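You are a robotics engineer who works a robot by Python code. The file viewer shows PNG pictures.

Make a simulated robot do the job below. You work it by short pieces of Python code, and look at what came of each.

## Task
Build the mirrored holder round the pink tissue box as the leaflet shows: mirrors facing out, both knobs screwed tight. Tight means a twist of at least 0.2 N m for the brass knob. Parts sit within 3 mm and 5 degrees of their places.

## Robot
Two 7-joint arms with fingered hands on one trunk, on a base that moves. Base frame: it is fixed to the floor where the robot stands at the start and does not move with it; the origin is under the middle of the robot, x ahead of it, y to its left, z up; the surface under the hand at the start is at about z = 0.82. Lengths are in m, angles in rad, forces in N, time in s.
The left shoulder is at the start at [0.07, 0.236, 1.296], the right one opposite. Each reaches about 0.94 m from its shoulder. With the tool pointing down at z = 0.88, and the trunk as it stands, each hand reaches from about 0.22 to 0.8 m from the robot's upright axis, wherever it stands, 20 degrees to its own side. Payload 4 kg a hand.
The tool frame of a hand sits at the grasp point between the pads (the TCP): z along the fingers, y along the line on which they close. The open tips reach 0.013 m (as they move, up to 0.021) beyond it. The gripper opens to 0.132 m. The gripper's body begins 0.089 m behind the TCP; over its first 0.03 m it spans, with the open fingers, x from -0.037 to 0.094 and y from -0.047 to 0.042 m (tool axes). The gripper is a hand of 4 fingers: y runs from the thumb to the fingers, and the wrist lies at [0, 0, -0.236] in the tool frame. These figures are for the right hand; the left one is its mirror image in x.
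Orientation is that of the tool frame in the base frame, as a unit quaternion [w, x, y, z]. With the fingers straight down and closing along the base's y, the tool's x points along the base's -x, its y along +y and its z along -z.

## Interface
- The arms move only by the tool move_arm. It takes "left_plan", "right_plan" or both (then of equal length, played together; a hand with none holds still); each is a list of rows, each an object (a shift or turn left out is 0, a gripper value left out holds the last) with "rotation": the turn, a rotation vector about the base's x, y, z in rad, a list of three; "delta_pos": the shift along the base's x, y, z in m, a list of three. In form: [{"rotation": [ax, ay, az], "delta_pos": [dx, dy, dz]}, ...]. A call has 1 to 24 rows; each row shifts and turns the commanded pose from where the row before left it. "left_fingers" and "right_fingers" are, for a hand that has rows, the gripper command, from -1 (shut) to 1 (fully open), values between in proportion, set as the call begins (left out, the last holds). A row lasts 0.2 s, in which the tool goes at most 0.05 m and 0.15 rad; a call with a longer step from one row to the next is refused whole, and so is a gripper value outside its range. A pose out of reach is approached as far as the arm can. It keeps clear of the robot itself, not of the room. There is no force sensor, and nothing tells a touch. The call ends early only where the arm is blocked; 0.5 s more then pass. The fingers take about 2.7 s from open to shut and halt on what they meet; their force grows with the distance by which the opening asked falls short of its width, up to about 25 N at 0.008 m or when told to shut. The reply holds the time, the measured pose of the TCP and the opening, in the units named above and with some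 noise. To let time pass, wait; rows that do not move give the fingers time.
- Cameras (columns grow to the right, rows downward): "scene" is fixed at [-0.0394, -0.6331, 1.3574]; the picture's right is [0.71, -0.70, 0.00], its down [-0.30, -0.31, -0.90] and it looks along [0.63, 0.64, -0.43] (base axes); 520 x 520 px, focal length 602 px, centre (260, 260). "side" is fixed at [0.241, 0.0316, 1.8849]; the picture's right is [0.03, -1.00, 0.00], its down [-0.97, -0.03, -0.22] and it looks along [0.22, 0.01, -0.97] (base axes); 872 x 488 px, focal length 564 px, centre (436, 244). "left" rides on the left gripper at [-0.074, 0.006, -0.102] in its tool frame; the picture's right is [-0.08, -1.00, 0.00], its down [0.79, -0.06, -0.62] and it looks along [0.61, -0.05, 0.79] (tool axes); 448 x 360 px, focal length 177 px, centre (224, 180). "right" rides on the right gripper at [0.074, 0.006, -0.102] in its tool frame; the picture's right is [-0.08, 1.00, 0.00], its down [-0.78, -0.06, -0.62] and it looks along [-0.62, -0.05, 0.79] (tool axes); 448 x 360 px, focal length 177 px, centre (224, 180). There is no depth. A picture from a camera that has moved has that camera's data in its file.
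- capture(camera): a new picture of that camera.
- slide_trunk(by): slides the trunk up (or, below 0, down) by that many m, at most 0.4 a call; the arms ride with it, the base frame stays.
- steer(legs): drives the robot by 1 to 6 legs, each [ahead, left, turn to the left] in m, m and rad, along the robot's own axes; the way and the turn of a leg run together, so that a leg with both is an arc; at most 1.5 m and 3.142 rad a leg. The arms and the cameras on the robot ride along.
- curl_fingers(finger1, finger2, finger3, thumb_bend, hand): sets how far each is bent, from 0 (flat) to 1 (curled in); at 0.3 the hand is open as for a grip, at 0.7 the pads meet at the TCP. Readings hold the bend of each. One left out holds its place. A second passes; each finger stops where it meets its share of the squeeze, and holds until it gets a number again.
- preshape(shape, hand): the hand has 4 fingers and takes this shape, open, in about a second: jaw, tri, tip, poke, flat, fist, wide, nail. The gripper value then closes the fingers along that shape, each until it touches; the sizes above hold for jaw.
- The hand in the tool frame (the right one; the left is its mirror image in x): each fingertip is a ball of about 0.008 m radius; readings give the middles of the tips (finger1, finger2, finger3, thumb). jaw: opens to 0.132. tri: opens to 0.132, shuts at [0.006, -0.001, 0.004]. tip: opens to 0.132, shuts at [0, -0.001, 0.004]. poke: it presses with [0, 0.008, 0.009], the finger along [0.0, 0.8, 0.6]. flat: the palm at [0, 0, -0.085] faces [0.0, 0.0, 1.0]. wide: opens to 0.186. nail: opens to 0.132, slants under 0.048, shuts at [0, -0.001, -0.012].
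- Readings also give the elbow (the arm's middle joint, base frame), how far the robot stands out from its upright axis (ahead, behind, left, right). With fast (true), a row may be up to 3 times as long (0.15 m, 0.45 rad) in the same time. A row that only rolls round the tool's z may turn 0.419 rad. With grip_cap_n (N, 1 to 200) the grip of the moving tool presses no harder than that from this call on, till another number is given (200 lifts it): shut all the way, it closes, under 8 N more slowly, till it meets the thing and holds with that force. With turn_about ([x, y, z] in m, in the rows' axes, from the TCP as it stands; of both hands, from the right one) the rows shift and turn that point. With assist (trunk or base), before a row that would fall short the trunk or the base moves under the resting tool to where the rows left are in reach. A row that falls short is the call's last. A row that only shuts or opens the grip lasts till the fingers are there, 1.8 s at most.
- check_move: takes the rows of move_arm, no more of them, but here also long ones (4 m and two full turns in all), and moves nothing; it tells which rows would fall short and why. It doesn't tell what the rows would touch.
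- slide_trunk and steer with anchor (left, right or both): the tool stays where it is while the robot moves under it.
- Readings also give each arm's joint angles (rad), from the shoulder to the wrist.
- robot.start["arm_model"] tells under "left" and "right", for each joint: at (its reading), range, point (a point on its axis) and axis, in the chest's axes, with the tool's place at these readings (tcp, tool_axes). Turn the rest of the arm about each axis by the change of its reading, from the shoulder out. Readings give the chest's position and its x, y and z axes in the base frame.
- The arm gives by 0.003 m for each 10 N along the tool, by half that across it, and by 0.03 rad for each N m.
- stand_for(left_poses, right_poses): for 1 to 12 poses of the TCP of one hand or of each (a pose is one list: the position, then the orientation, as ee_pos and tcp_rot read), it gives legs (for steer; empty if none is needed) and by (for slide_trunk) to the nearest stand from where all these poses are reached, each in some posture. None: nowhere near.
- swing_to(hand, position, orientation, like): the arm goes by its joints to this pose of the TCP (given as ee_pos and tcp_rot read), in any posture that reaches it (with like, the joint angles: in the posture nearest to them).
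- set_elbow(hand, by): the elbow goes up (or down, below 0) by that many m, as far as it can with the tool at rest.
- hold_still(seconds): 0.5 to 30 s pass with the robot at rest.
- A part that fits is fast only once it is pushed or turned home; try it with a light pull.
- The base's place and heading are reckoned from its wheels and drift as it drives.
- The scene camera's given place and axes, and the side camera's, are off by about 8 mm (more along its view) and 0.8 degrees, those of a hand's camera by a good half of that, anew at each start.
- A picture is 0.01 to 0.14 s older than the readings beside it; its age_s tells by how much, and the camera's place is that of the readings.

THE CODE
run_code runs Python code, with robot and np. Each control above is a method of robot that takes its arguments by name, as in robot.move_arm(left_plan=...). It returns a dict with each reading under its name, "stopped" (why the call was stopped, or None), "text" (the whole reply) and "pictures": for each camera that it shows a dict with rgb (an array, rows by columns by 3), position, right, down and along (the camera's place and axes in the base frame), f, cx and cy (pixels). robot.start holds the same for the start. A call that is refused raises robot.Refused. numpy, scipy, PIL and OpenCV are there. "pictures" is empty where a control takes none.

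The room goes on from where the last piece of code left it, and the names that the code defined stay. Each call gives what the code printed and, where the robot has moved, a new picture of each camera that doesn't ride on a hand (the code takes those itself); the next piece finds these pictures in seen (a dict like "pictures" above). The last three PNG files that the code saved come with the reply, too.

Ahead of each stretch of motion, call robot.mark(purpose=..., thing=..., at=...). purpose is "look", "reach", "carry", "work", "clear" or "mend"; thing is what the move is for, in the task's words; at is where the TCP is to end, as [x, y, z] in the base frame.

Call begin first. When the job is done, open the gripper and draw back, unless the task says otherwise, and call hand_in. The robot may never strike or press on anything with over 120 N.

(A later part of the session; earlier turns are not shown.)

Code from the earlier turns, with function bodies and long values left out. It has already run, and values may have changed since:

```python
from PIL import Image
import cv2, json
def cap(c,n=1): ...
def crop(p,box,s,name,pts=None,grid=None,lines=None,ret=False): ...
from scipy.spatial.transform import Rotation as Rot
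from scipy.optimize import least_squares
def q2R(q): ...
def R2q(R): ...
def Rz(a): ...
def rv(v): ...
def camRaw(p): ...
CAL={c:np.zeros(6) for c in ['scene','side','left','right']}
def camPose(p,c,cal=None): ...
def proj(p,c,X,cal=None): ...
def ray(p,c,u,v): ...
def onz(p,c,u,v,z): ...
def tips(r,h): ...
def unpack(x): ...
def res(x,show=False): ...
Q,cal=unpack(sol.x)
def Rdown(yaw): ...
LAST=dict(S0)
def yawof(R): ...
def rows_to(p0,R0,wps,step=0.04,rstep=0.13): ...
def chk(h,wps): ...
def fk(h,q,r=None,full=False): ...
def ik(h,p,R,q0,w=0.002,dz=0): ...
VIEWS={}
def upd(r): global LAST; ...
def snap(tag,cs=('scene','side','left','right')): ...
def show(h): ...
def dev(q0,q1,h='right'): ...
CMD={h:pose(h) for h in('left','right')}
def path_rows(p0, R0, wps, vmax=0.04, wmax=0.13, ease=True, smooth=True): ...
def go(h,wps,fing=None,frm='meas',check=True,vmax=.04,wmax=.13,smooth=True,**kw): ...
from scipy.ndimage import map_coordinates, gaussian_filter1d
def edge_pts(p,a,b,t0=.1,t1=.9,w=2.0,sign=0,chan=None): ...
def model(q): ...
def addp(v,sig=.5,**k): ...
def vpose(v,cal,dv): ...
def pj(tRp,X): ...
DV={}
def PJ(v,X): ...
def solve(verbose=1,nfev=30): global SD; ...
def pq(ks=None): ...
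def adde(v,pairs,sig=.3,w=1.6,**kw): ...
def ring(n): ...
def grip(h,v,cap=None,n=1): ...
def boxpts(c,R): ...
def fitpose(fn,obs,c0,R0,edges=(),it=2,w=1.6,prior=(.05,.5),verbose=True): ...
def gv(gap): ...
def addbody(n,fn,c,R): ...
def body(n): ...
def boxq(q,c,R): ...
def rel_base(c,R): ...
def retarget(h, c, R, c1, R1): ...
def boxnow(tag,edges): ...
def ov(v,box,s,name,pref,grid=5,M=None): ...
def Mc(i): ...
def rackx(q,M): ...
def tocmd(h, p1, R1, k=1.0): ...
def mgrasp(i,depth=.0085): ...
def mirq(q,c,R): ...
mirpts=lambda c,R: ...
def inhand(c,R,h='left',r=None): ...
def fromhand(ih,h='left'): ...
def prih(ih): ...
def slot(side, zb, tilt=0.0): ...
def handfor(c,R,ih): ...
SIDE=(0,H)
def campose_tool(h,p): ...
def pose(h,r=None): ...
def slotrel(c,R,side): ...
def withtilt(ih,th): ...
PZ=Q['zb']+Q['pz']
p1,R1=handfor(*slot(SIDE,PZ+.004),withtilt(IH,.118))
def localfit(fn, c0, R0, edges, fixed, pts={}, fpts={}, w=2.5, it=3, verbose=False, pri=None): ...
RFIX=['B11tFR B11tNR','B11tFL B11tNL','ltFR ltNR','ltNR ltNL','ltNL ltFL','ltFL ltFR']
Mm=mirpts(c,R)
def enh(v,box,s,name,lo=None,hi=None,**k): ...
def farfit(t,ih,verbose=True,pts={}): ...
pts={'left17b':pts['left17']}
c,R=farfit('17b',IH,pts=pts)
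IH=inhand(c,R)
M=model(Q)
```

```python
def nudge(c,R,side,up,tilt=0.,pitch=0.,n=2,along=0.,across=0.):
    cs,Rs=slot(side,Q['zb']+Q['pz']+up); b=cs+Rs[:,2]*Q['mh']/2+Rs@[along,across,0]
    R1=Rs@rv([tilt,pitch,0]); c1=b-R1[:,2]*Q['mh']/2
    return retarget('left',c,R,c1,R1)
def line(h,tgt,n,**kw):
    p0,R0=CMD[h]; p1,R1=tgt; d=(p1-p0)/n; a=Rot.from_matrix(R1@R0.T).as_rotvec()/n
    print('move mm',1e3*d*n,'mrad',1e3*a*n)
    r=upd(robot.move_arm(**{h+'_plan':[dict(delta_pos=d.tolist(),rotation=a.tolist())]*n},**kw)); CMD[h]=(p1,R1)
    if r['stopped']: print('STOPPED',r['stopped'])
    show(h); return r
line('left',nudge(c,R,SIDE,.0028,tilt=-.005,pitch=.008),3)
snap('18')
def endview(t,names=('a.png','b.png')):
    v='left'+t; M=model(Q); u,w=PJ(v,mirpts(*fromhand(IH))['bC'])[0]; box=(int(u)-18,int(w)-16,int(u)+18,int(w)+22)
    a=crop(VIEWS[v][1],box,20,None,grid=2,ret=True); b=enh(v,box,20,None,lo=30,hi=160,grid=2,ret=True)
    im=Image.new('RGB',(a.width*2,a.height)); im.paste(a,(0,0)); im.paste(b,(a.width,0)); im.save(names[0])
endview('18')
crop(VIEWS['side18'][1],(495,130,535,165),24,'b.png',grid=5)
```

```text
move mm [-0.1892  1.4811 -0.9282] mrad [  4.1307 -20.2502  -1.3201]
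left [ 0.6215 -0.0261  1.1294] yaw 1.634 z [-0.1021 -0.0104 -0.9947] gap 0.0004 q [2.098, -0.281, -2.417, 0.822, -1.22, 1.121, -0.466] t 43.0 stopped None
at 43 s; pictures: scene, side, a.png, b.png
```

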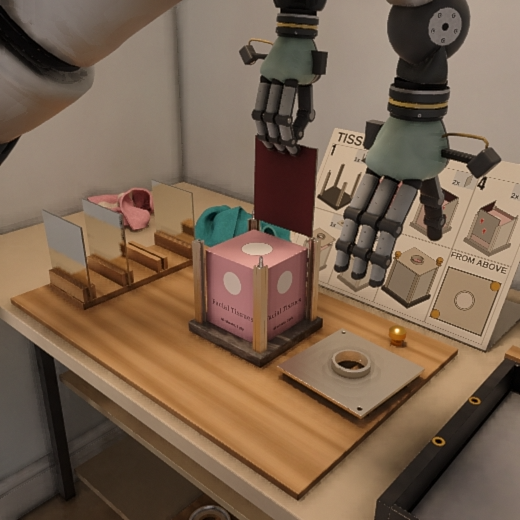

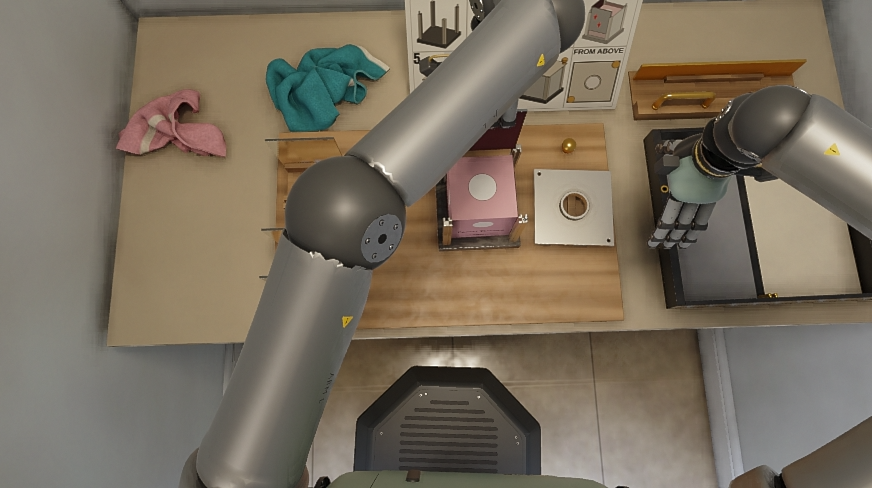

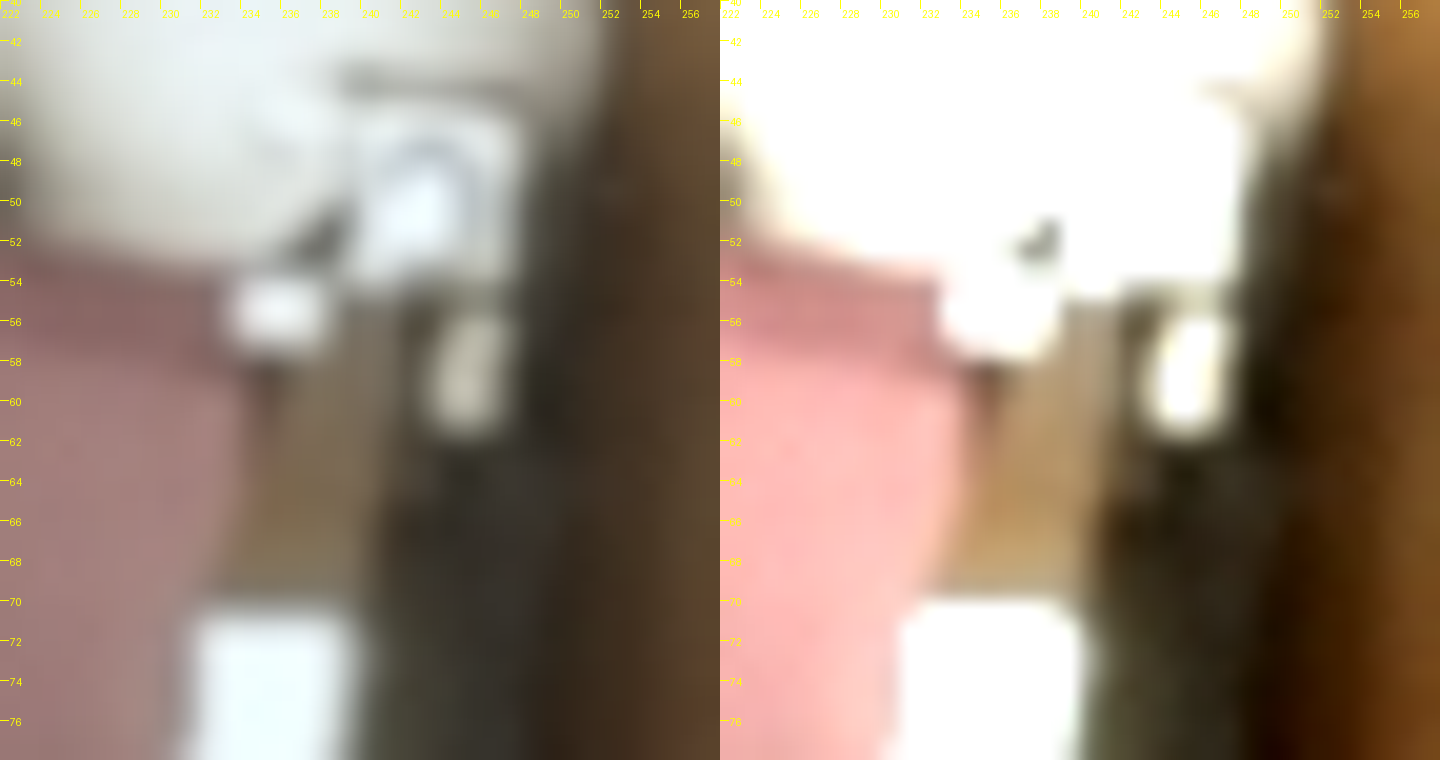

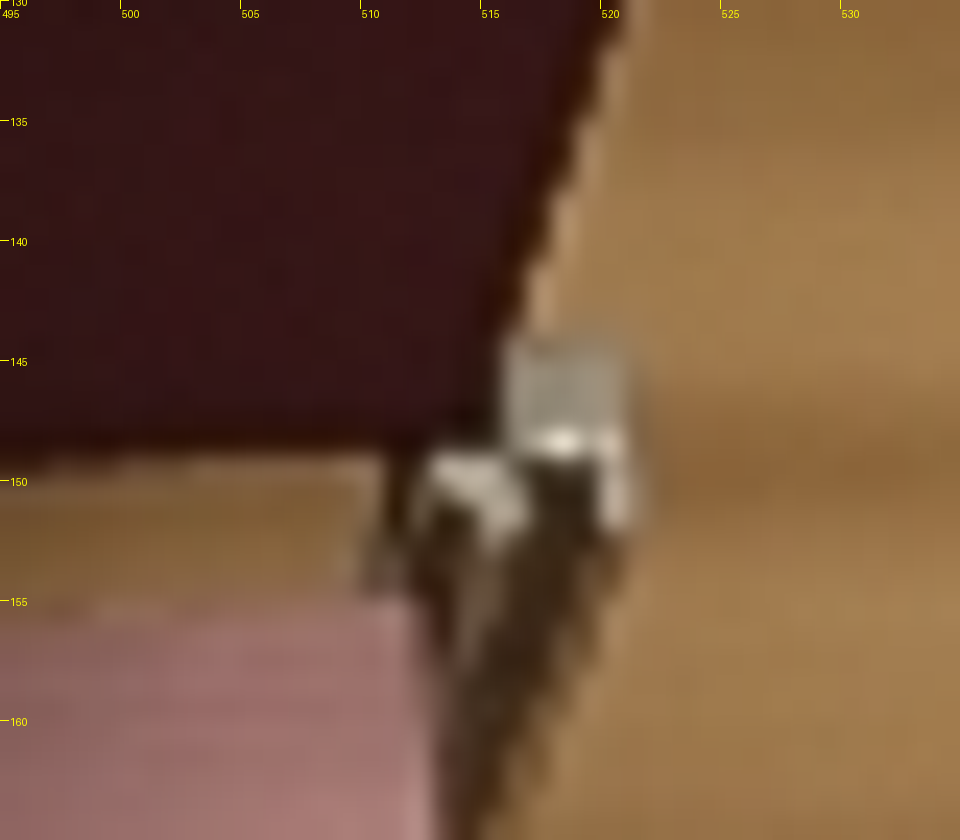

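```python
import inspect
DVS=np.array([.0007]*3+[.002]*3)
def localfit(fn,c0,R0,edges,fixed,pts={},w=2.5,it=3,verbose=False):
    MM=model(Q); vs=sorted(set(edges)|set(fixed)|set(pts)); hv=[v for v in vs if VIEWS[v][0] in('left','right')]
    E=[]
    def un(x): return c0+x[:3],rv(x[3:6])@R0,{v:x[6+6*i:12+6*i] for i,v in enumerate(hv)}
    def res(x,show=False):
        c,R,dv=un(x); M={**MM,**fn(c,R)}; C={v:vpose(v,CAL,dv) for v in vs}
        r=[x[:3]/.005,x[3:6]/.05]+[dv[v]/DVS for v in hv]
        for v,o in pts.items():
            e=pj(C[v],[M[k] for k in o])-np.array([u[:2] for u in o.values()]); r.append((e/np.array([u[2] if len(u)>2 else .4 for u in o.values()])[:,None]).ravel())
            if show: print(v,dict(zip(o,np.round(e,1).tolist())))
        for v,a,b,P in E:
            A,B=pj(C[v],[M[a],M[b]]); d=(B-A)/np.linalg.norm(B-A); e=(P-A)@np.array([-d[1],d[0]]); r.append(e/(.25*np.sqrt(len(e))))
            if show: print('  ',v,a,b,e.round(1))
        return np.concatenate(r)
    x=np.zeros(6+6*len(hv))
    if pts: x=least_squares(res,x,loss='soft_l1',x_scale=.01).x
    for k in range(it):
        c,R,dv=un(x); M={**MM,**fn(c,R)}; E=[]
        for dd in(edges,fixed):
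          for v,es in dd.items():
            for e in es:
                e=e.split(); a,b=e[:2]; t=[float(z) for z in e[2:4]] or [.1,.9]; sg=int(e[4]) if len(e)>4 else 0
                A,B=pj(vpose(v,CAL,dv),[M[a],M[b]]); P=edge_pts(VIEWS[v][1],A,B,*t,w=w if k==0 else 1.4,sign=sg)
                if len(P): E.append((v,a,b,P))
        s=least_squares(res,x,loss='soft_l1',x_scale=.01); x=s.x
    if verbose: res(x,True)
    c,R,dv=un(x); DV.update(dv); return c,R
def farfit(t,ih,verbose=True,pts={}):
    return localfit(mirpts,*fromhand(ih),{'left'+t:['tCF tDF .75 .95','tCT tDT .6 .95','tCT tDT .02 .2','tCF tDF .02 .15','tCF tCT .2 .8'],'scene'+t:['tCF bCF .1 .85','bCF bDF .15 .8','tDF bDF .1 .85 -1','tCF tDF .75 .95'],'right'+t:['tCF bCF .1 .7','bCF bDF .35 .85'],'side'+t:['tDF bDF .1 .85','bDF bCF .12 .55']},
     {'left'+t:['B11tFL B11tNL .3 .9','atFL atNL .1 .9','B11tNL B11tNR .05 .55'],'right'+t:RFIX},verbose=verbose,pts=pts)
pts={'left18':dict(stFL=(242.8,50.2,.3),pc1lFL=(246.7,61.9,.4),ps1lFL=(243.4,61.7,.3),pc1c1FL=(248.4,45),pli0FL=(233.2,57.4),pls0FL=(233.4,53.8),B11tFL=(234.6,59),bCF=(238.5,55.3,.2),bCT=(242.2,55.5,.2),tCF=(231.6,70.4,.3),tCT=(240,70.9,.3))}
c,R=farfit('18',IH,pts=pts); slotrel(c,R,SIDE); IH=inhand(c,R); prih(IH); print(DV['left18'],DV['right18'])
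```

```text
left18 {'stFL': [0.2, 0.8], 'pc1lFL': [-0.6, -0.2], 'ps1lFL': [0.2, -0.3], 'pc1c1FL': [-0.4, 0.6], 'pli0FL': [0.5, -0.5], 'pls0FL': [0.5, 0.0], 'B11tFL': [-0.3, -0.3], 'bCF': [0.1, -0.1], 'bCT': [0.0, 0.0], 'tCF': [0.1, -0.0], 'tCT': [-0.1, 0.2]}
   left18 tCF tDF [0.3 0.3 0. ]
   left18 tCT tDT [-0.3  0.4  0.2  0.5 -0.8]
   left18 tCT tDT [0.2 0.2]
   left18 tCF tDF [-0.4 -0.4]
   left18 tCF tCT [0.2 0. ]
   scene18 tCF bCF [ 0.  -0.   0.2  0.4  0.4  0.3]
   scene18 bCF bDF [-0.1 -0.  -0.1]
   scene18 tDF bDF [ 0.2 -0.6 -0.4 -0.3 -0.3 -0.2]
   scene18 tCF tDF [0.1 0.3]
   right18 tCF bCF [-0.  0. -0.  0.]
   right18 bCF bDF [-0.3 -0.3]
   side18 tDF bDF [0.1 0.2 0.4]
   side18 bDF bCF [ 0.  -0.2  0. ]
   left18 B11tFL B11tNL [1.1 0.1 0.1 0.2]
   left18 atFL atNL [-0.3 -0.3 -0.9  0.7  0.5 -0. ]
   left18 B11tNL B11tNR [-0.4 -0.3 -0.2 -0.1]
   right18 B11tFR B11tNR [-0.2 -0.2 -0.2 -0.2]
   right18 B11tFL B11tNL [ 0.1 -0.   0.1]
   right18 ltFR ltNR [-0.1 -0.1 -0.  -0.   0.  -0. ]
   right18 ltNR ltNL [-0.   0.1 -0.1 -0.1  0. ]
   right18 ltNL ltFL [-0.1 -0.2 -0.1 -0.2 -0.2]
   right18 ltFL ltFR [ 0.1  0.1  0.1  0.  -0. ]
bC along -0.77 across 1.51 up 2.08 | bD along -0.77 across 1.43 up 2.82 | rot [-0.0145  0.0062 -0.0006]
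in hand: top mid [-0.5447 -1.2742 -4.1345] rot [ 0.0883  0.0029 -0.0108]
[ 0.0012 -0.0006  0.0007 -0.0002  0.0004  0.0052] [-0.0006  0.0002 -0.0002 -0.0008  0.0002  0.0021]
at 43 s; pictures: none, as the robot has not moved
```

```python
line('left',nudge(c,R,SIDE,.0016,tilt=-.012,pitch=.006),2)
snap('19'); endview('19')
crop(VIEWS['side19'][1],(495,130,535,165),24,'b.png',grid=5)
```

```text
move mm [ 1.1807 -0.7092 -0.8499] mrad [ 0.3902 -2.5274 -0.6409]
left [ 0.6225 -0.0278  1.1284] yaw 1.6336 z [-0.1023 -0.0069 -0.9947] gap 0.0004 q [2.094, -0.286, -2.424, 0.817, -1.216, 1.126, -0.466] t 43.6 stopped None
at 44 s; pictures: scene, side, a.png, b.png
```

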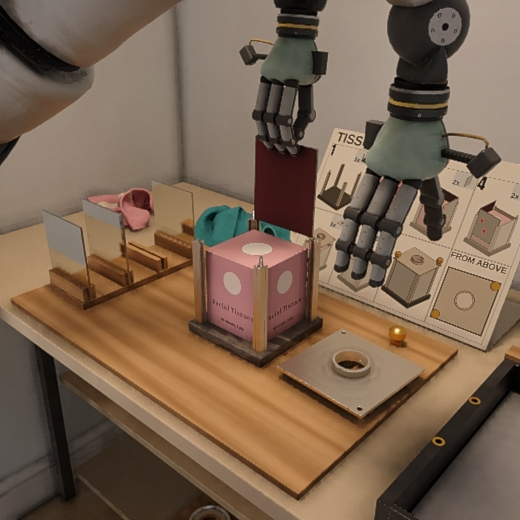

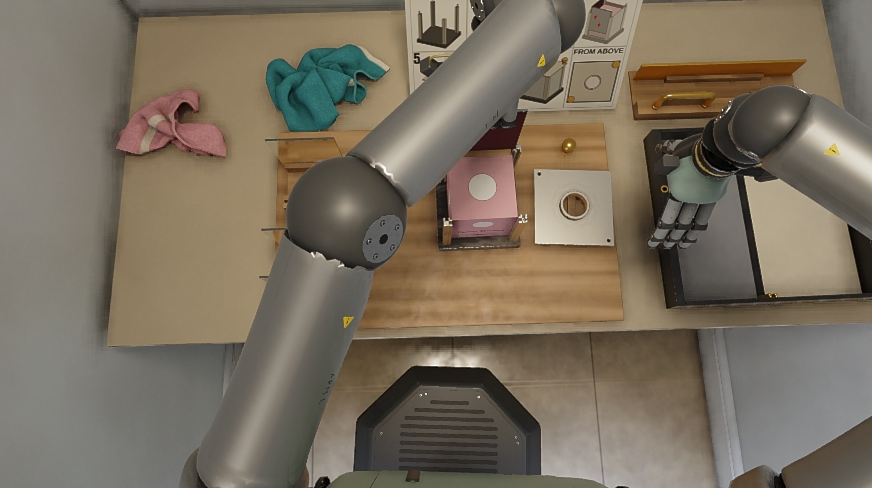

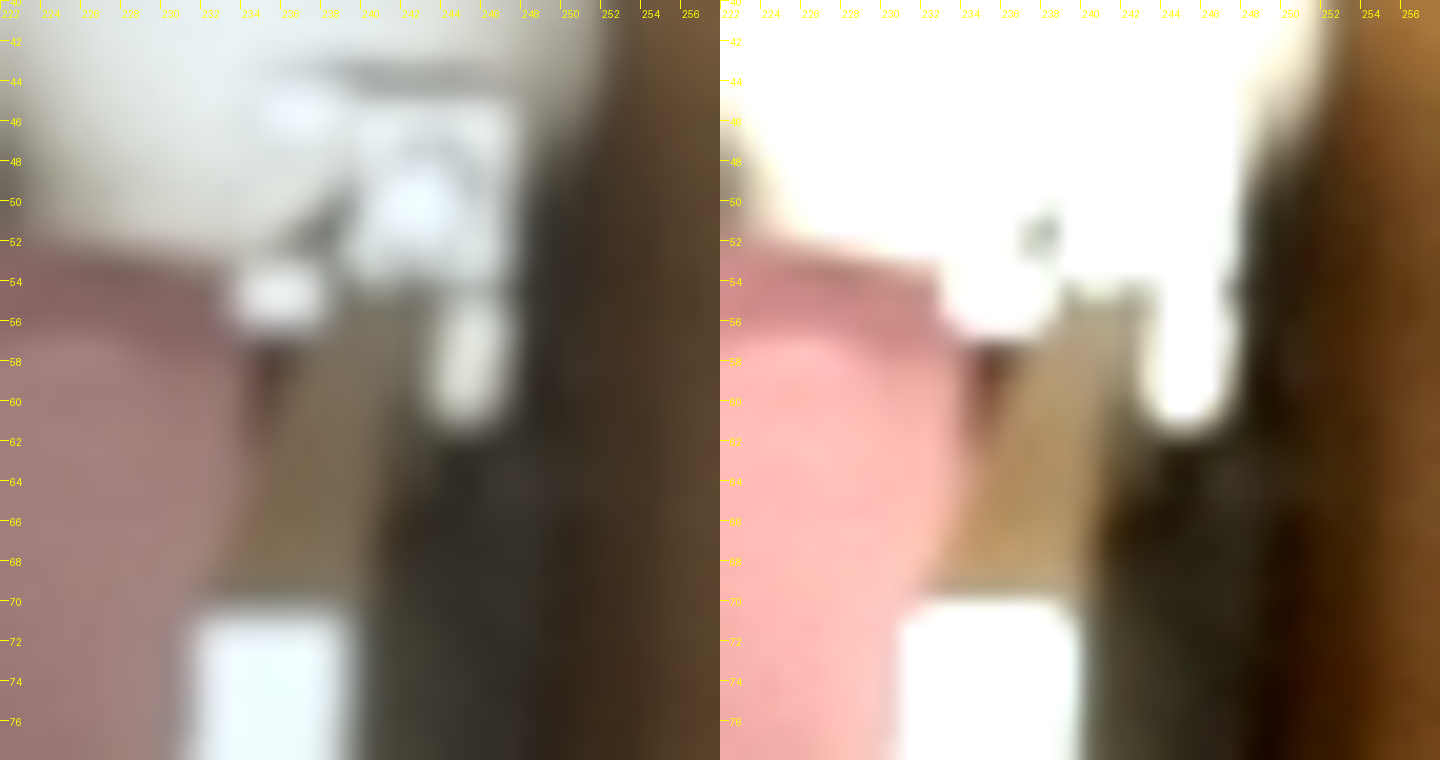

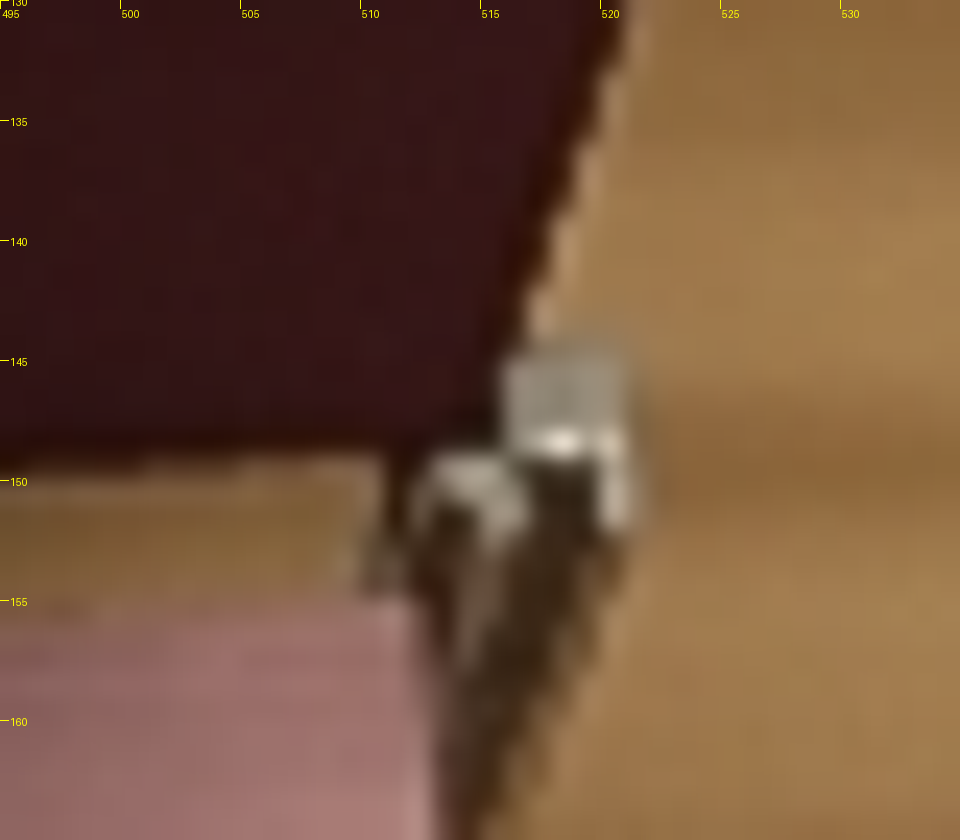

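```python
def shift(v0,v1,box):
    a=VIEWS[v0][1]['rgb'].astype(np.float32).mean(2); b=VIEWS[v1][1]['rgb'].astype(np.float32).mean(2)
    yy,xx=np.mgrid[box[1]:box[3],box[0]:box[2]]; A=a[yy,xx]
    def f(x): return (x[2]*map_coordinates(b,[yy+x[1],xx+x[0]],order=3)+x[3]-A).ravel()
    T=A; r=cv2.matchTemplate(b[max(0,box[1]-8):box[3]+8,max(0,box[0]-8):box[2]+8],T,cv2.TM_CCOEFF_NORMED); j,i=np.unravel_index(r.argmax(),r.shape)
    return least_squares(f,[i-min(8,box[0]),j-min(8,box[1]),1,0]).x[:2]
print('post',shift('left18','left19',(232,40,252,53)),'NL',shift('left18','left19',(115,30,150,55)),'spot',shift('left18','left19',(165,78,215,122)),'top',shift('left18','left19',(230,67,242,80)))
print('post',shift('left17','left18',(234,38,254,51)))
for t in('17','18','19'):
    im=VIEWS['left'+t][1]['rgb'].astype(float)
    print(t)
    for v in(58,61,64,67): print(v,np.round((im[v-1:v+1,231:248,0]-im[v-1:v+1,231:248,2]).mean(0)).astype(int),np.round(im[v-1:v+1,231:248,1].mean(0)).astype(int))
pts={'left19':dict(stFL=(242.8,49.8,.3),pc1lFL=(246.7,61.5,.4),ps1lFL=(243.4,61.3,.3),pc1c1FL=(248.3,44.6),pli0FL=(233.3,56.8),pls0FL=(233.4,53.2),B11tFL=(234.6,58.3),bCF=(239,55,.25),bCT=(242.7,55.2,.25),tCF=(231.6,70.4,.3),tCT=(240,70.9,.3))}
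c,R=farfit('19',IH,pts=pts,verbose=False); slotrel(c,R,SIDE); IH=inhand(c,R); prih(IH); print(DV['left19'],DV['right19'])
```

```text
post [-0.0014 -0.2621] NL [-0.0135 -0.1586] spot [ 0.0006 -0.3818] top [0.0041 0.0075]
post [-1.7533  2.4403]
17
58 [36 36 37 37 36 33 30 29 28 26 24 21 18 14  7  2  2] [122 121 122 123 114  89  82  94 100 101 100 104 118 125 148 186 183]
61 [37 36 36 36 38 38 37 36 34 31 28 22 19 16 15 14 12] [122 122 122 122 110  94  90  93  94  92  86  76  81  82  72  57  51]
64 [36 35 34 37 40 40 41 40 38 34 28 20 15 12 12 12 12] [120 123 122 112  96  90  91  92  93  86  68  48  42  42  42  42  44]
67 [34 32 32 36 38 40 40 37 35 30 24 18 14 12 10 10 11] [125 125 120 106 100  98  99 100  95  80  61  48  44  42  42  42  44]
18
58 [36 33 27 21 16 17 21 25 27 26 22 20 18 18 18 16 14] [106 104 109 115 115 130 136 122 110 110 103  85 113 167 186 161 103]
61 [39 39 38 36 36 38 38 37 34 30 25 20 17 16 15 14 12] [128 130 122 100  90 102 108 108 106 102  90  78 100 138 146 118  76]
64 [38 39 40 42 44 44 42 40 38 35 28 21 16 13 12 12 12] [128 130 124 108 102 103 104 104 104  96  77  67  61  49  46  52  55]
67 [38 39 41 44 44 44 42 40 36 30 24 18 14 12 12 12 12] [132 130 118 110 110 110 110 111 105  83  58  48  48  46  46  48  49]
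19
58 [38 36 32 28 24 24 26 28 28 26 23 18 14  9  6  6  8] [110 110 106  92  74  86 104 110 110 110 109 110 146 204 226 198 126]
61 [38 38 36 36 36 38 38 36 34 30 25 19 14 12 11 12 12] [123 123 114  92  85  97 104 105 106 101  88  83 102 134 138 110  70]
64 [38 38 38 40 42 42 40 38 36 34 28 21 16 14 12 12 13] [126 126 120 110 102 100 102 103 102  94  73  62  56  46  44  52  55]
67 [38 39 42 44 44 42 40 38 36 31 24 18 14 12 11 11 12] [130 128 116 108 106 108 108 108 103  82  56  46  44  44  46  47  49]
bC along -0.49 across 1.08 up 2.08 | bD along -0.49 across 1.24 up 2.23 | rot [-0.0126  0.0013  0.0013]
in hand: top mid [-1.4071 -0.3389 -4.704 ] rot [ 0.0902  0.0014 -0.0097]
[ 0.0003  0.0001  0.0009 -0.0008  0.0014  0.0044] [-0.0006  0.0003 -0.0001 -0.0006  0.0002  0.0015]
at 44 s; pictures: none, as the robot has not moved
```

```python
line('left',nudge(c,R,SIDE,.0013,tilt=-.0126,pitch=.0013),2)
snap('20'); endview('20')
print('post',shift('left19','left20',(232,40,252,53)),'NL',shift('left19','left20',(115,30,150,55)),'spot',shift('left19','left20',(165,78,215,122)),'top',shift('left19','left20',(230,67,242,80)))
crop(VIEWS['side20'][1],(495,130,535,165),24,'b.png',grid=5)
```

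```text
move mm [ 1.2005 -0.3946 -0.8543] mrad [-0.0171  0.0491  1.296 ]
left [ 0.6234 -0.0277  1.1277] yaw 1.6344 z [-0.102  -0.0088 -0.9947] gap 0.0004 q [2.093, -0.291, -2.433, 0.808, -1.211, 1.134, -0.466] t 44.1 stopped None
post [-1. -1.] NL [-1.1443 -0.757 ] spot [-1.0003 -0.2916] top [0. 0.]
at 44 s; pictures: scene, side, a.png, b.png
```

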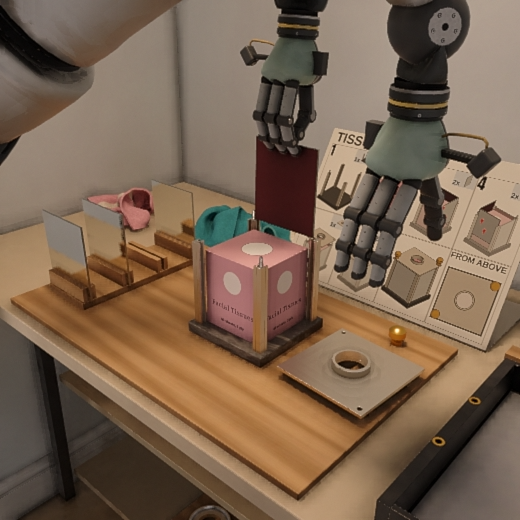

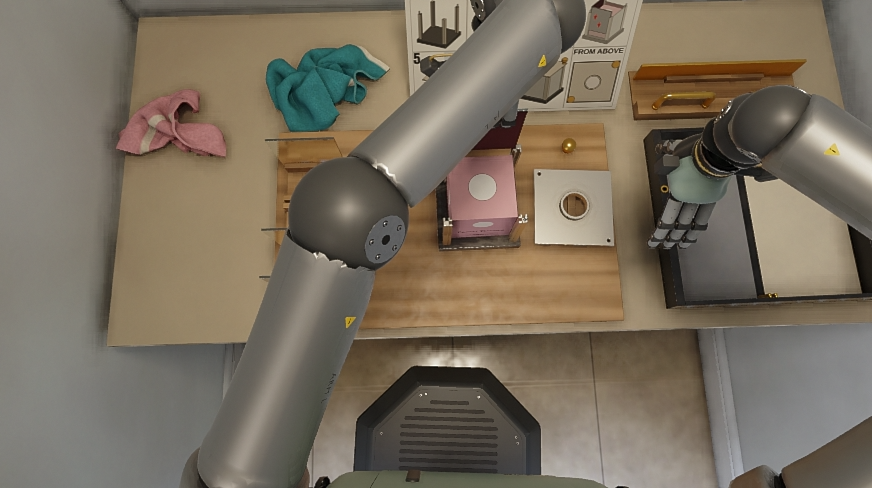

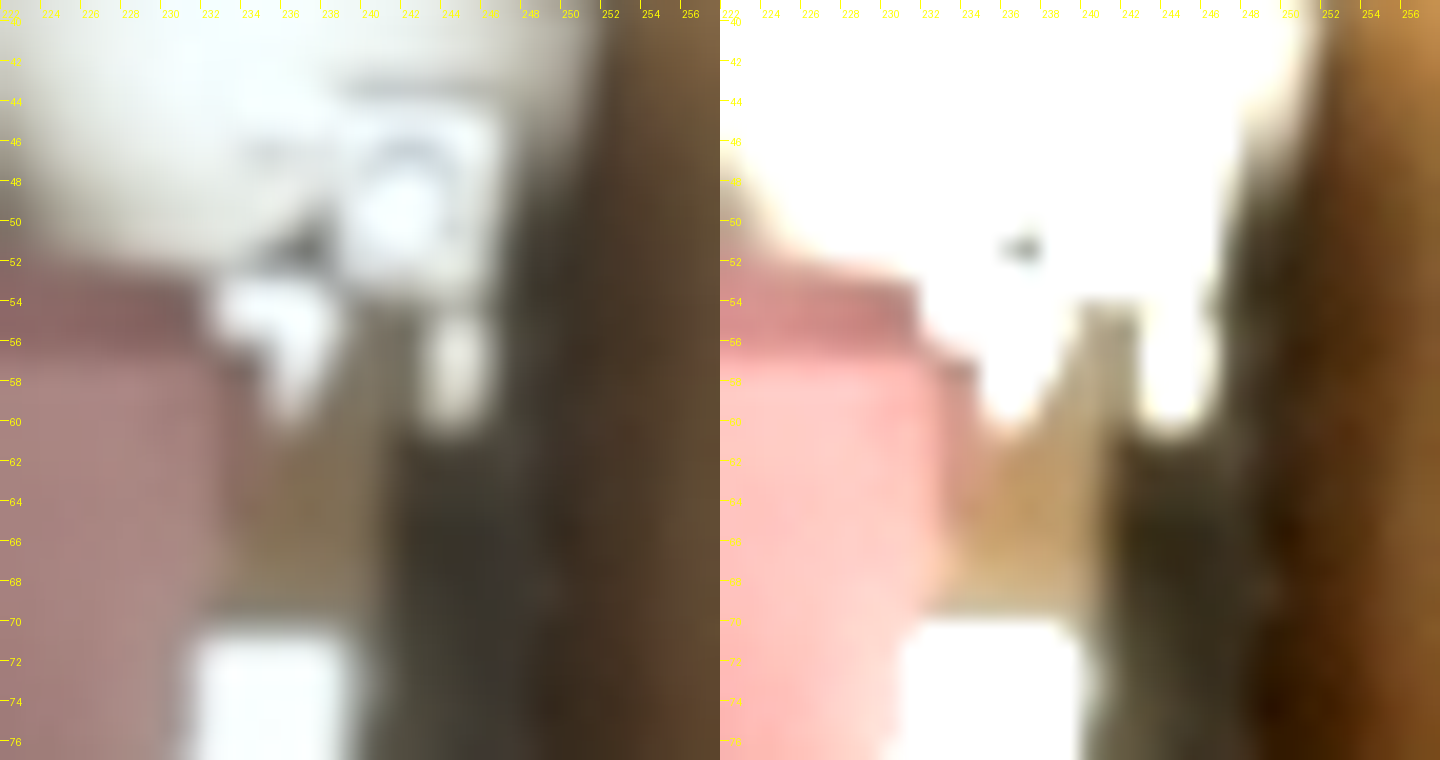

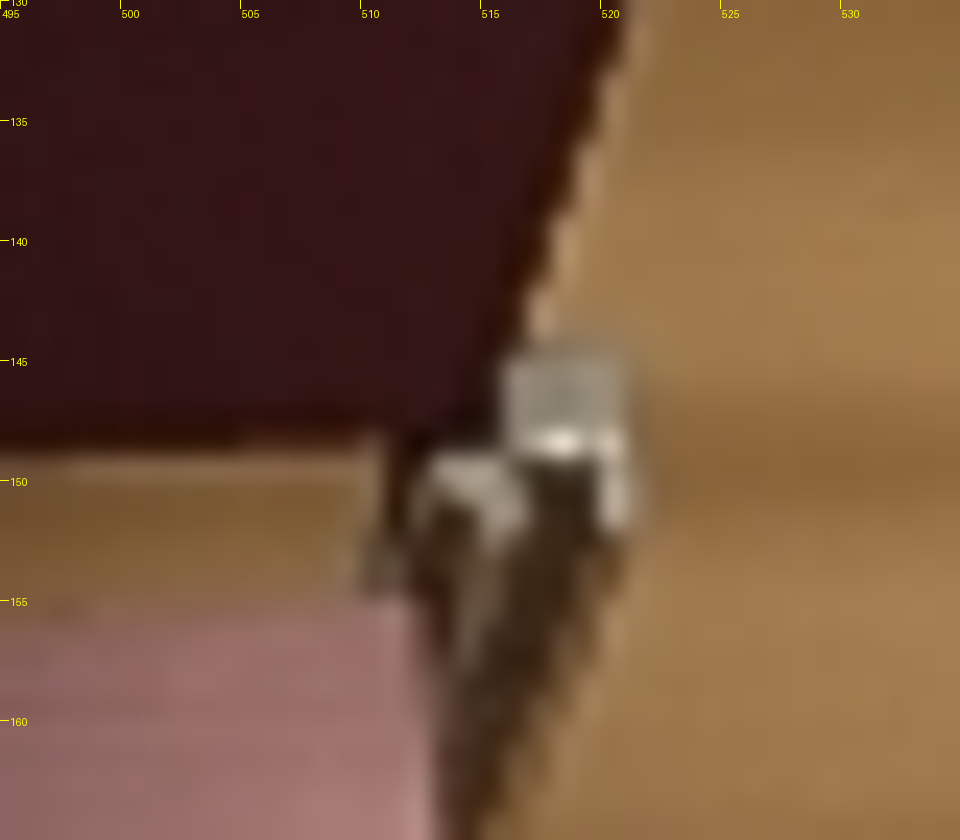

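```python
def shift(v0,v1,box,m=8):
    a=VIEWS[v0][1]['rgb'].astype(float).mean(2); b=VIEWS[v1][1]['rgb'].astype(float).mean(2)
    yy,xx=np.mgrid[box[1]:box[3],box[0]:box[2]]; A=a[yy,xx]
    def f(x): return (x[2]*map_coordinates(b,[yy+x[1],xx+x[0]],order=3)+x[3]-A).ravel()
    r=cv2.matchTemplate(b[max(0,box[1]-m):box[3]+m,max(0,box[0]-m):box[2]+m].astype(np.float32),A.astype(np.float32),cv2.TM_CCOEFF_NORMED); j,i=np.unravel_index(r.argmax(),r.shape)
    return least_squares(f,[i-min(m,box[0])+.01,j-min(m,box[1])+.01,1,0],diff_step=None).x[:2]
for a,b in(('17','18'),('18','19'),('19','20')): print(a,b,shift('left'+a,'left'+b,(232,40,252,53)),shift('left'+a,'left'+b,(165,78,215,122)))
robot.mark(purpose='work',thing='mirror into the far slots',at=[.622,-.027,.992])
pc,Rc=CMD['left']
line('left',(pc+[0,0,-.005],Rc),4)
snap('21'); endview('21')
print('post',shift('left20','left21',(232,40,252,53)),'topC',shift('left20','left21',(228,66,243,76)),'scene bottom',shift('scene20','scene21',(270,215,300,238)),'scene top',shift('scene20','scene21',(305,138,325,160)),shift('scene20','scene21',(250,130,262,150)))
crop(VIEWS['side21'][1],(495,130,535,165),24,'b.png',grid=5)
crop(VIEWS['scene21'][1],(240,195,330,255),14,'c.png',grid=10)
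```

```text
17 18 [-1.7233  2.3942] [-1.5918  2.0532]
18 19 [ 0.0352 -0.4099] [-0.0447 -0.263 ]
19 20 [-0.7098 -0.5858] [-0.8029 -0.3192]
move mm [ 0.  0. -5.] mrad [0. 0. 0.]
left [ 0.6233 -0.0285  1.1229] yaw 1.6352 z [-0.1001 -0.0094 -0.9949] gap 0.0004 q [2.082, -0.288, -2.424, 0.81, -1.21, 1.119, -0.463] t 45.4 stopped None
post [-1.5033 -0.7849] topC [-0.0072 -0.0589] scene bottom [0.7778 2.8735] scene top [0.7439 3.4657] [0.9547 3.3083]
at 45 s; pictures: scene, side, a.png, b.png, c.png
```

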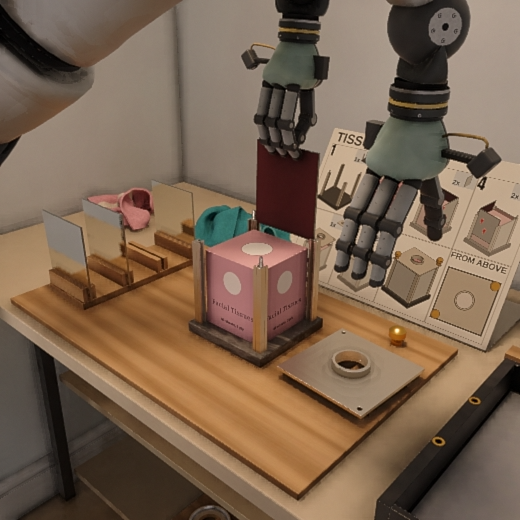

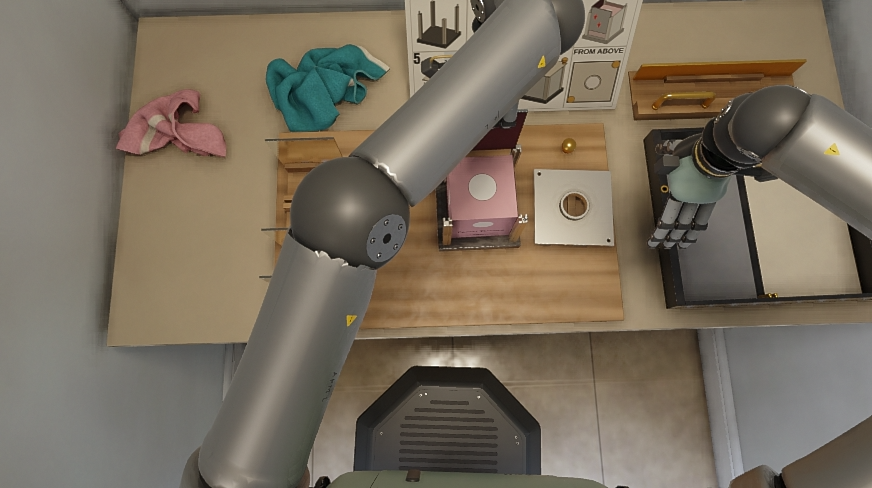

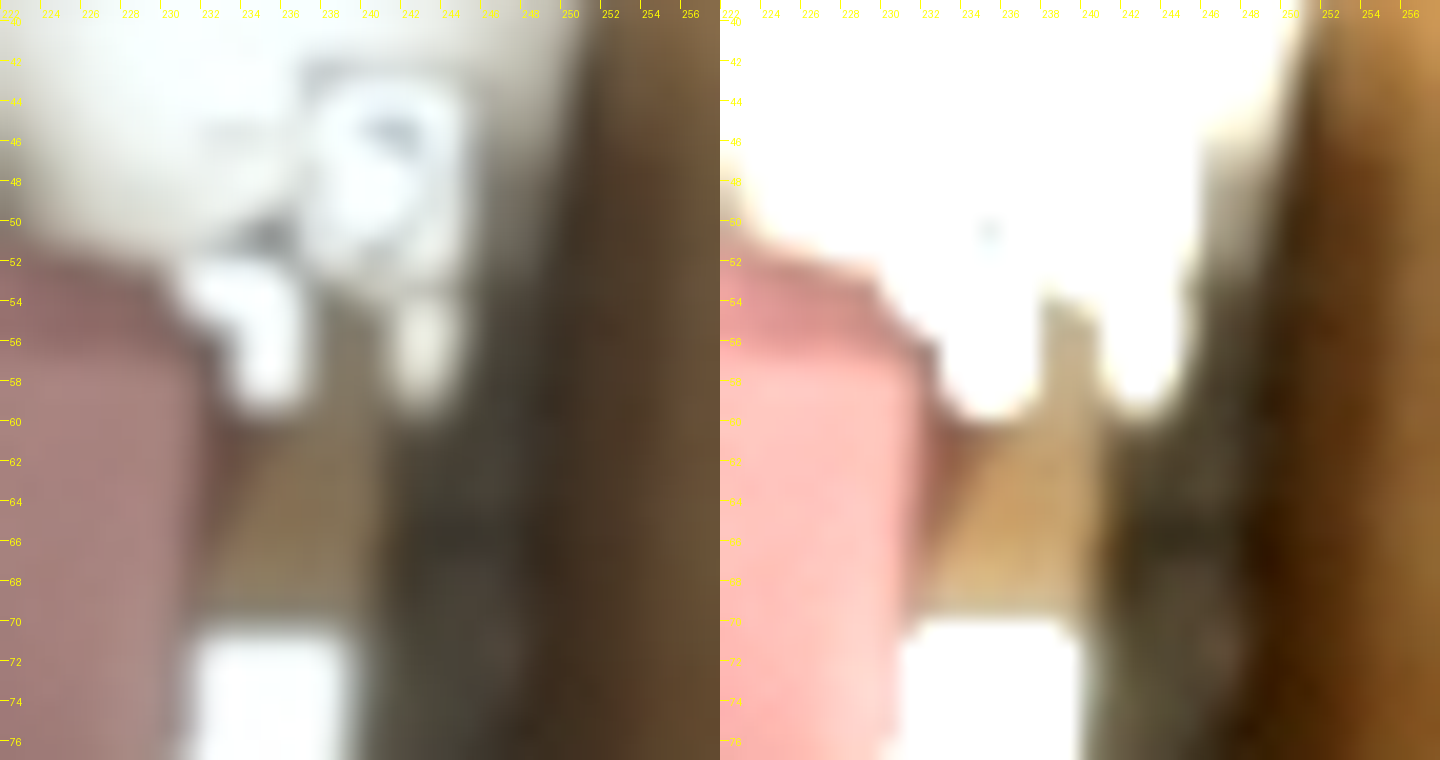

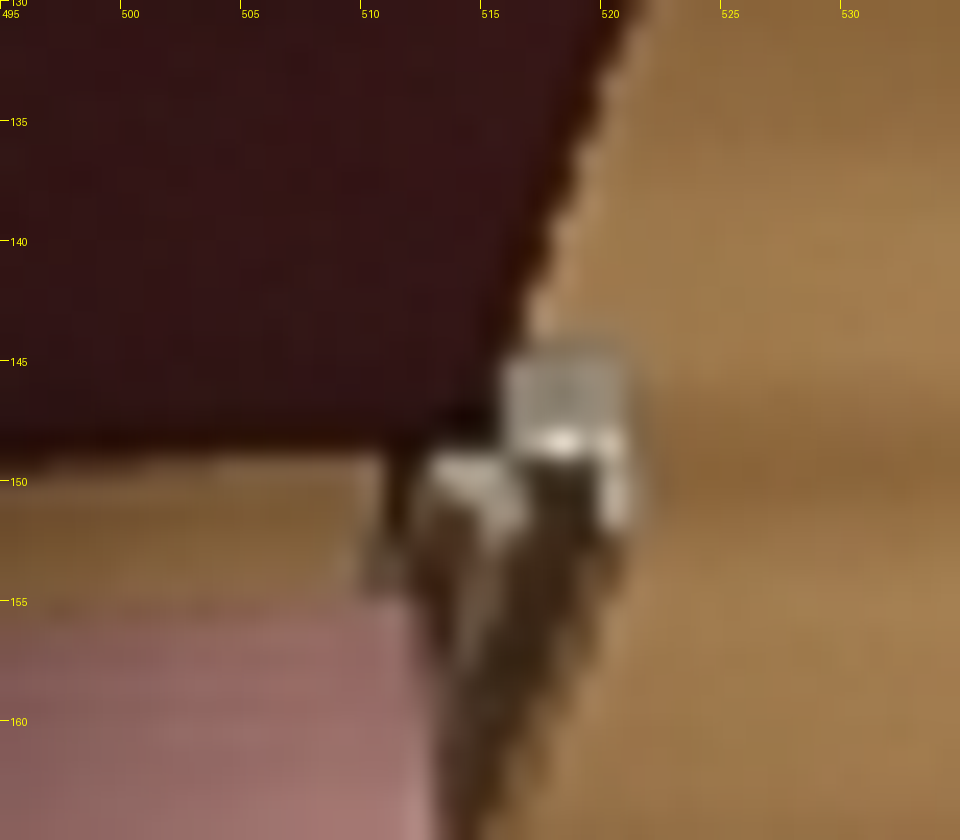

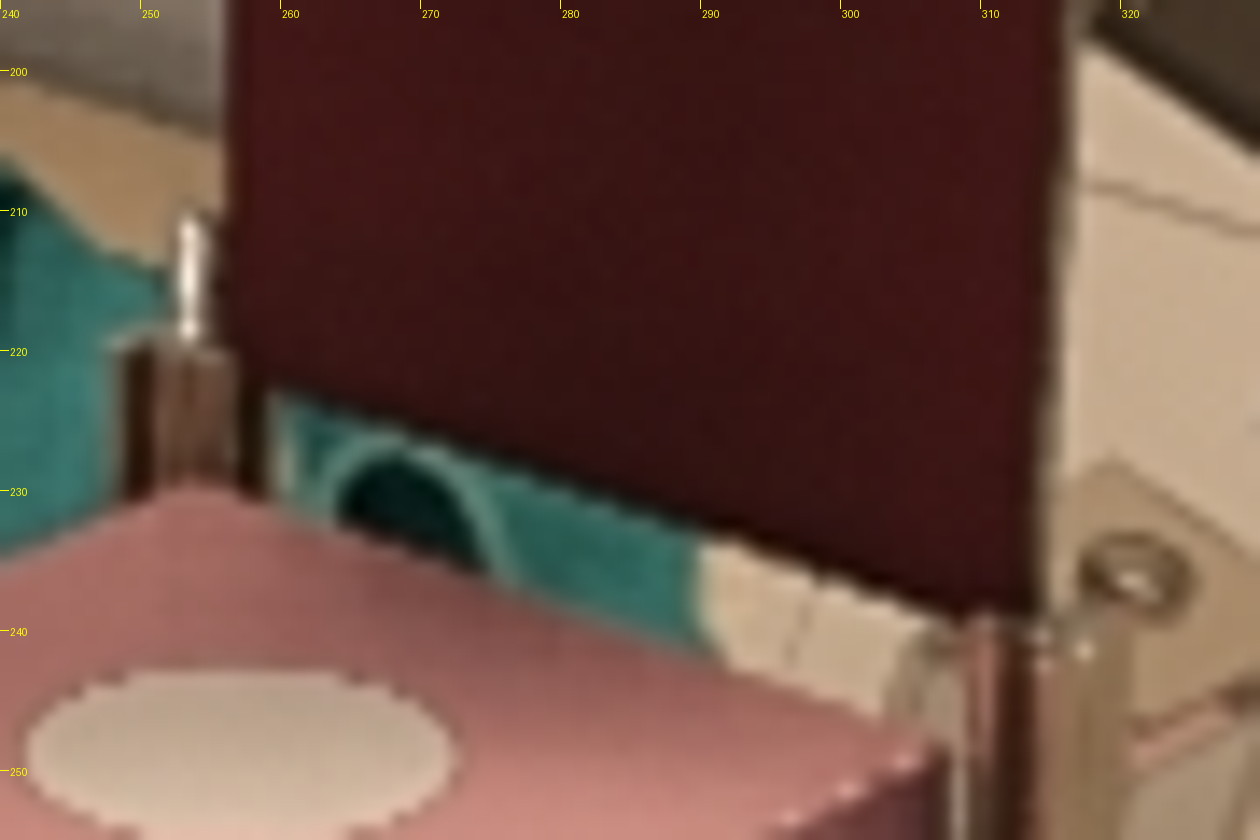

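```python
pts={'left21':dict(stFL=(241.2,48.5,.4),pc1lFL=(244.6,60,.4),ps1lFL=(241.4,59.8,.3),pc1c1FL=(246,43.2),pli0FL=(230.8,55.3),pls0FL=(231,51.8),pi0lFL=(233.8,59.6),ps0lFL=(237,59.8),B11tFL=(232.8,57.2),tCF=(231.6,70.4,.3),tCT=(240,70.9,.3))}
c,R=farfit('21',IH,pts=pts,verbose=False); slotrel(c,R,SIDE); IH=inhand(c,R); prih(IH); print(DV['left21'],DV['right21'])
def toprel(c,R,side):
    cs,Rs=slot(side,Q['zb']+Q['pz']); M=mirpts(c,R); o=cs+Rs[:,2]*Q['mh']/2
    a,b=[1e3*Rs.T@(M[k]-o) for k in('tC','tD')]
    print('tC along %.2f across %.2f up %.2f | tD along %.2f across %.2f up %.2f'%(a[0]+Q['mw']*500,a[1],-a[2],b[0]-Q['mw']*500,b[1],-b[2]))
toprel(c,R,SIDE)
t1=nudge(c,R,SIDE,-.018,tilt=-.005); t2=nudge(c,R,SIDE,-.06)
print(t1[0]-CMD['left'][0],t2[0]-CMD['left'][0])
```

```text
bC along 0.75 across -1.68 up -3.88 | bD along 0.75 across -1.45 up -3.57 | rot [-0.0066  0.0026  0.002 ]
in hand: top mid [-1.1412 -1.5745 -4.489 ] rot [ 0.0941  0.     -0.0072]
[ 0.0015 -0.0001  0.0003  0.0007  0.0009  0.0023] [-0.0005  0.0004 -0.0001 -0.0004  0.0001  0.0017]
tC along 0.39 across -2.59 up 134.10 | tD along 0.39 across -2.36 up 134.40
[-0.0018  0.0003 -0.0143] [-0.0025  0.0002 -0.0563]
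at 45 s; pictures: none, as the robot has not moved
```

```python
pc,Rc=CMD['left']
r=go('left',[(pc+[-.0012,.0002,-.012],Rc),(pc+[-.002,.0003,-.06],Rc)],frm='cmd',vmax=.009)
snap('22'); print(LAST['left_fingertips'])
print('topC',shift('left21','left22',(228,66,243,76)))
crop(VIEWS['left22'][1],(130,10,300,240),5,'a.png',grid=10)
crop(VIEWS['scene22'][1],(180,140,340,380),5,'b.png',grid=10)
print('base moved',shift('scene12','scene22',(240,340,280,372)),shift('scene12','scene22',(305,300,328,332)))
```

```text
8 rows; err mm [-2.985   0.1302 -0.2837] mrad [ 6.2789  3.3639 -5.0606]
left [ 0.6208 -0.0277  1.0615] yaw 1.6333 z [-0.1012 -0.0079 -0.9948] gap 0.0004 q [1.981, -0.23, -2.325, 0.878, -1.18, 0.929, -0.403] t 47.3 stopped None
[[-0.0232, 0.0087, 0.0049], [-0.0003, 0.0073, 0.005], [0.0236, 0.0071, 0.0054], [-0.0002, -0.0095, 0.003]]
topC [-0.8335 -0.2363]
base moved [-0.0068  0.0195] [-0.1441  0.0852]
at 47 s; pictures: scene, side, a.png, b.png
```

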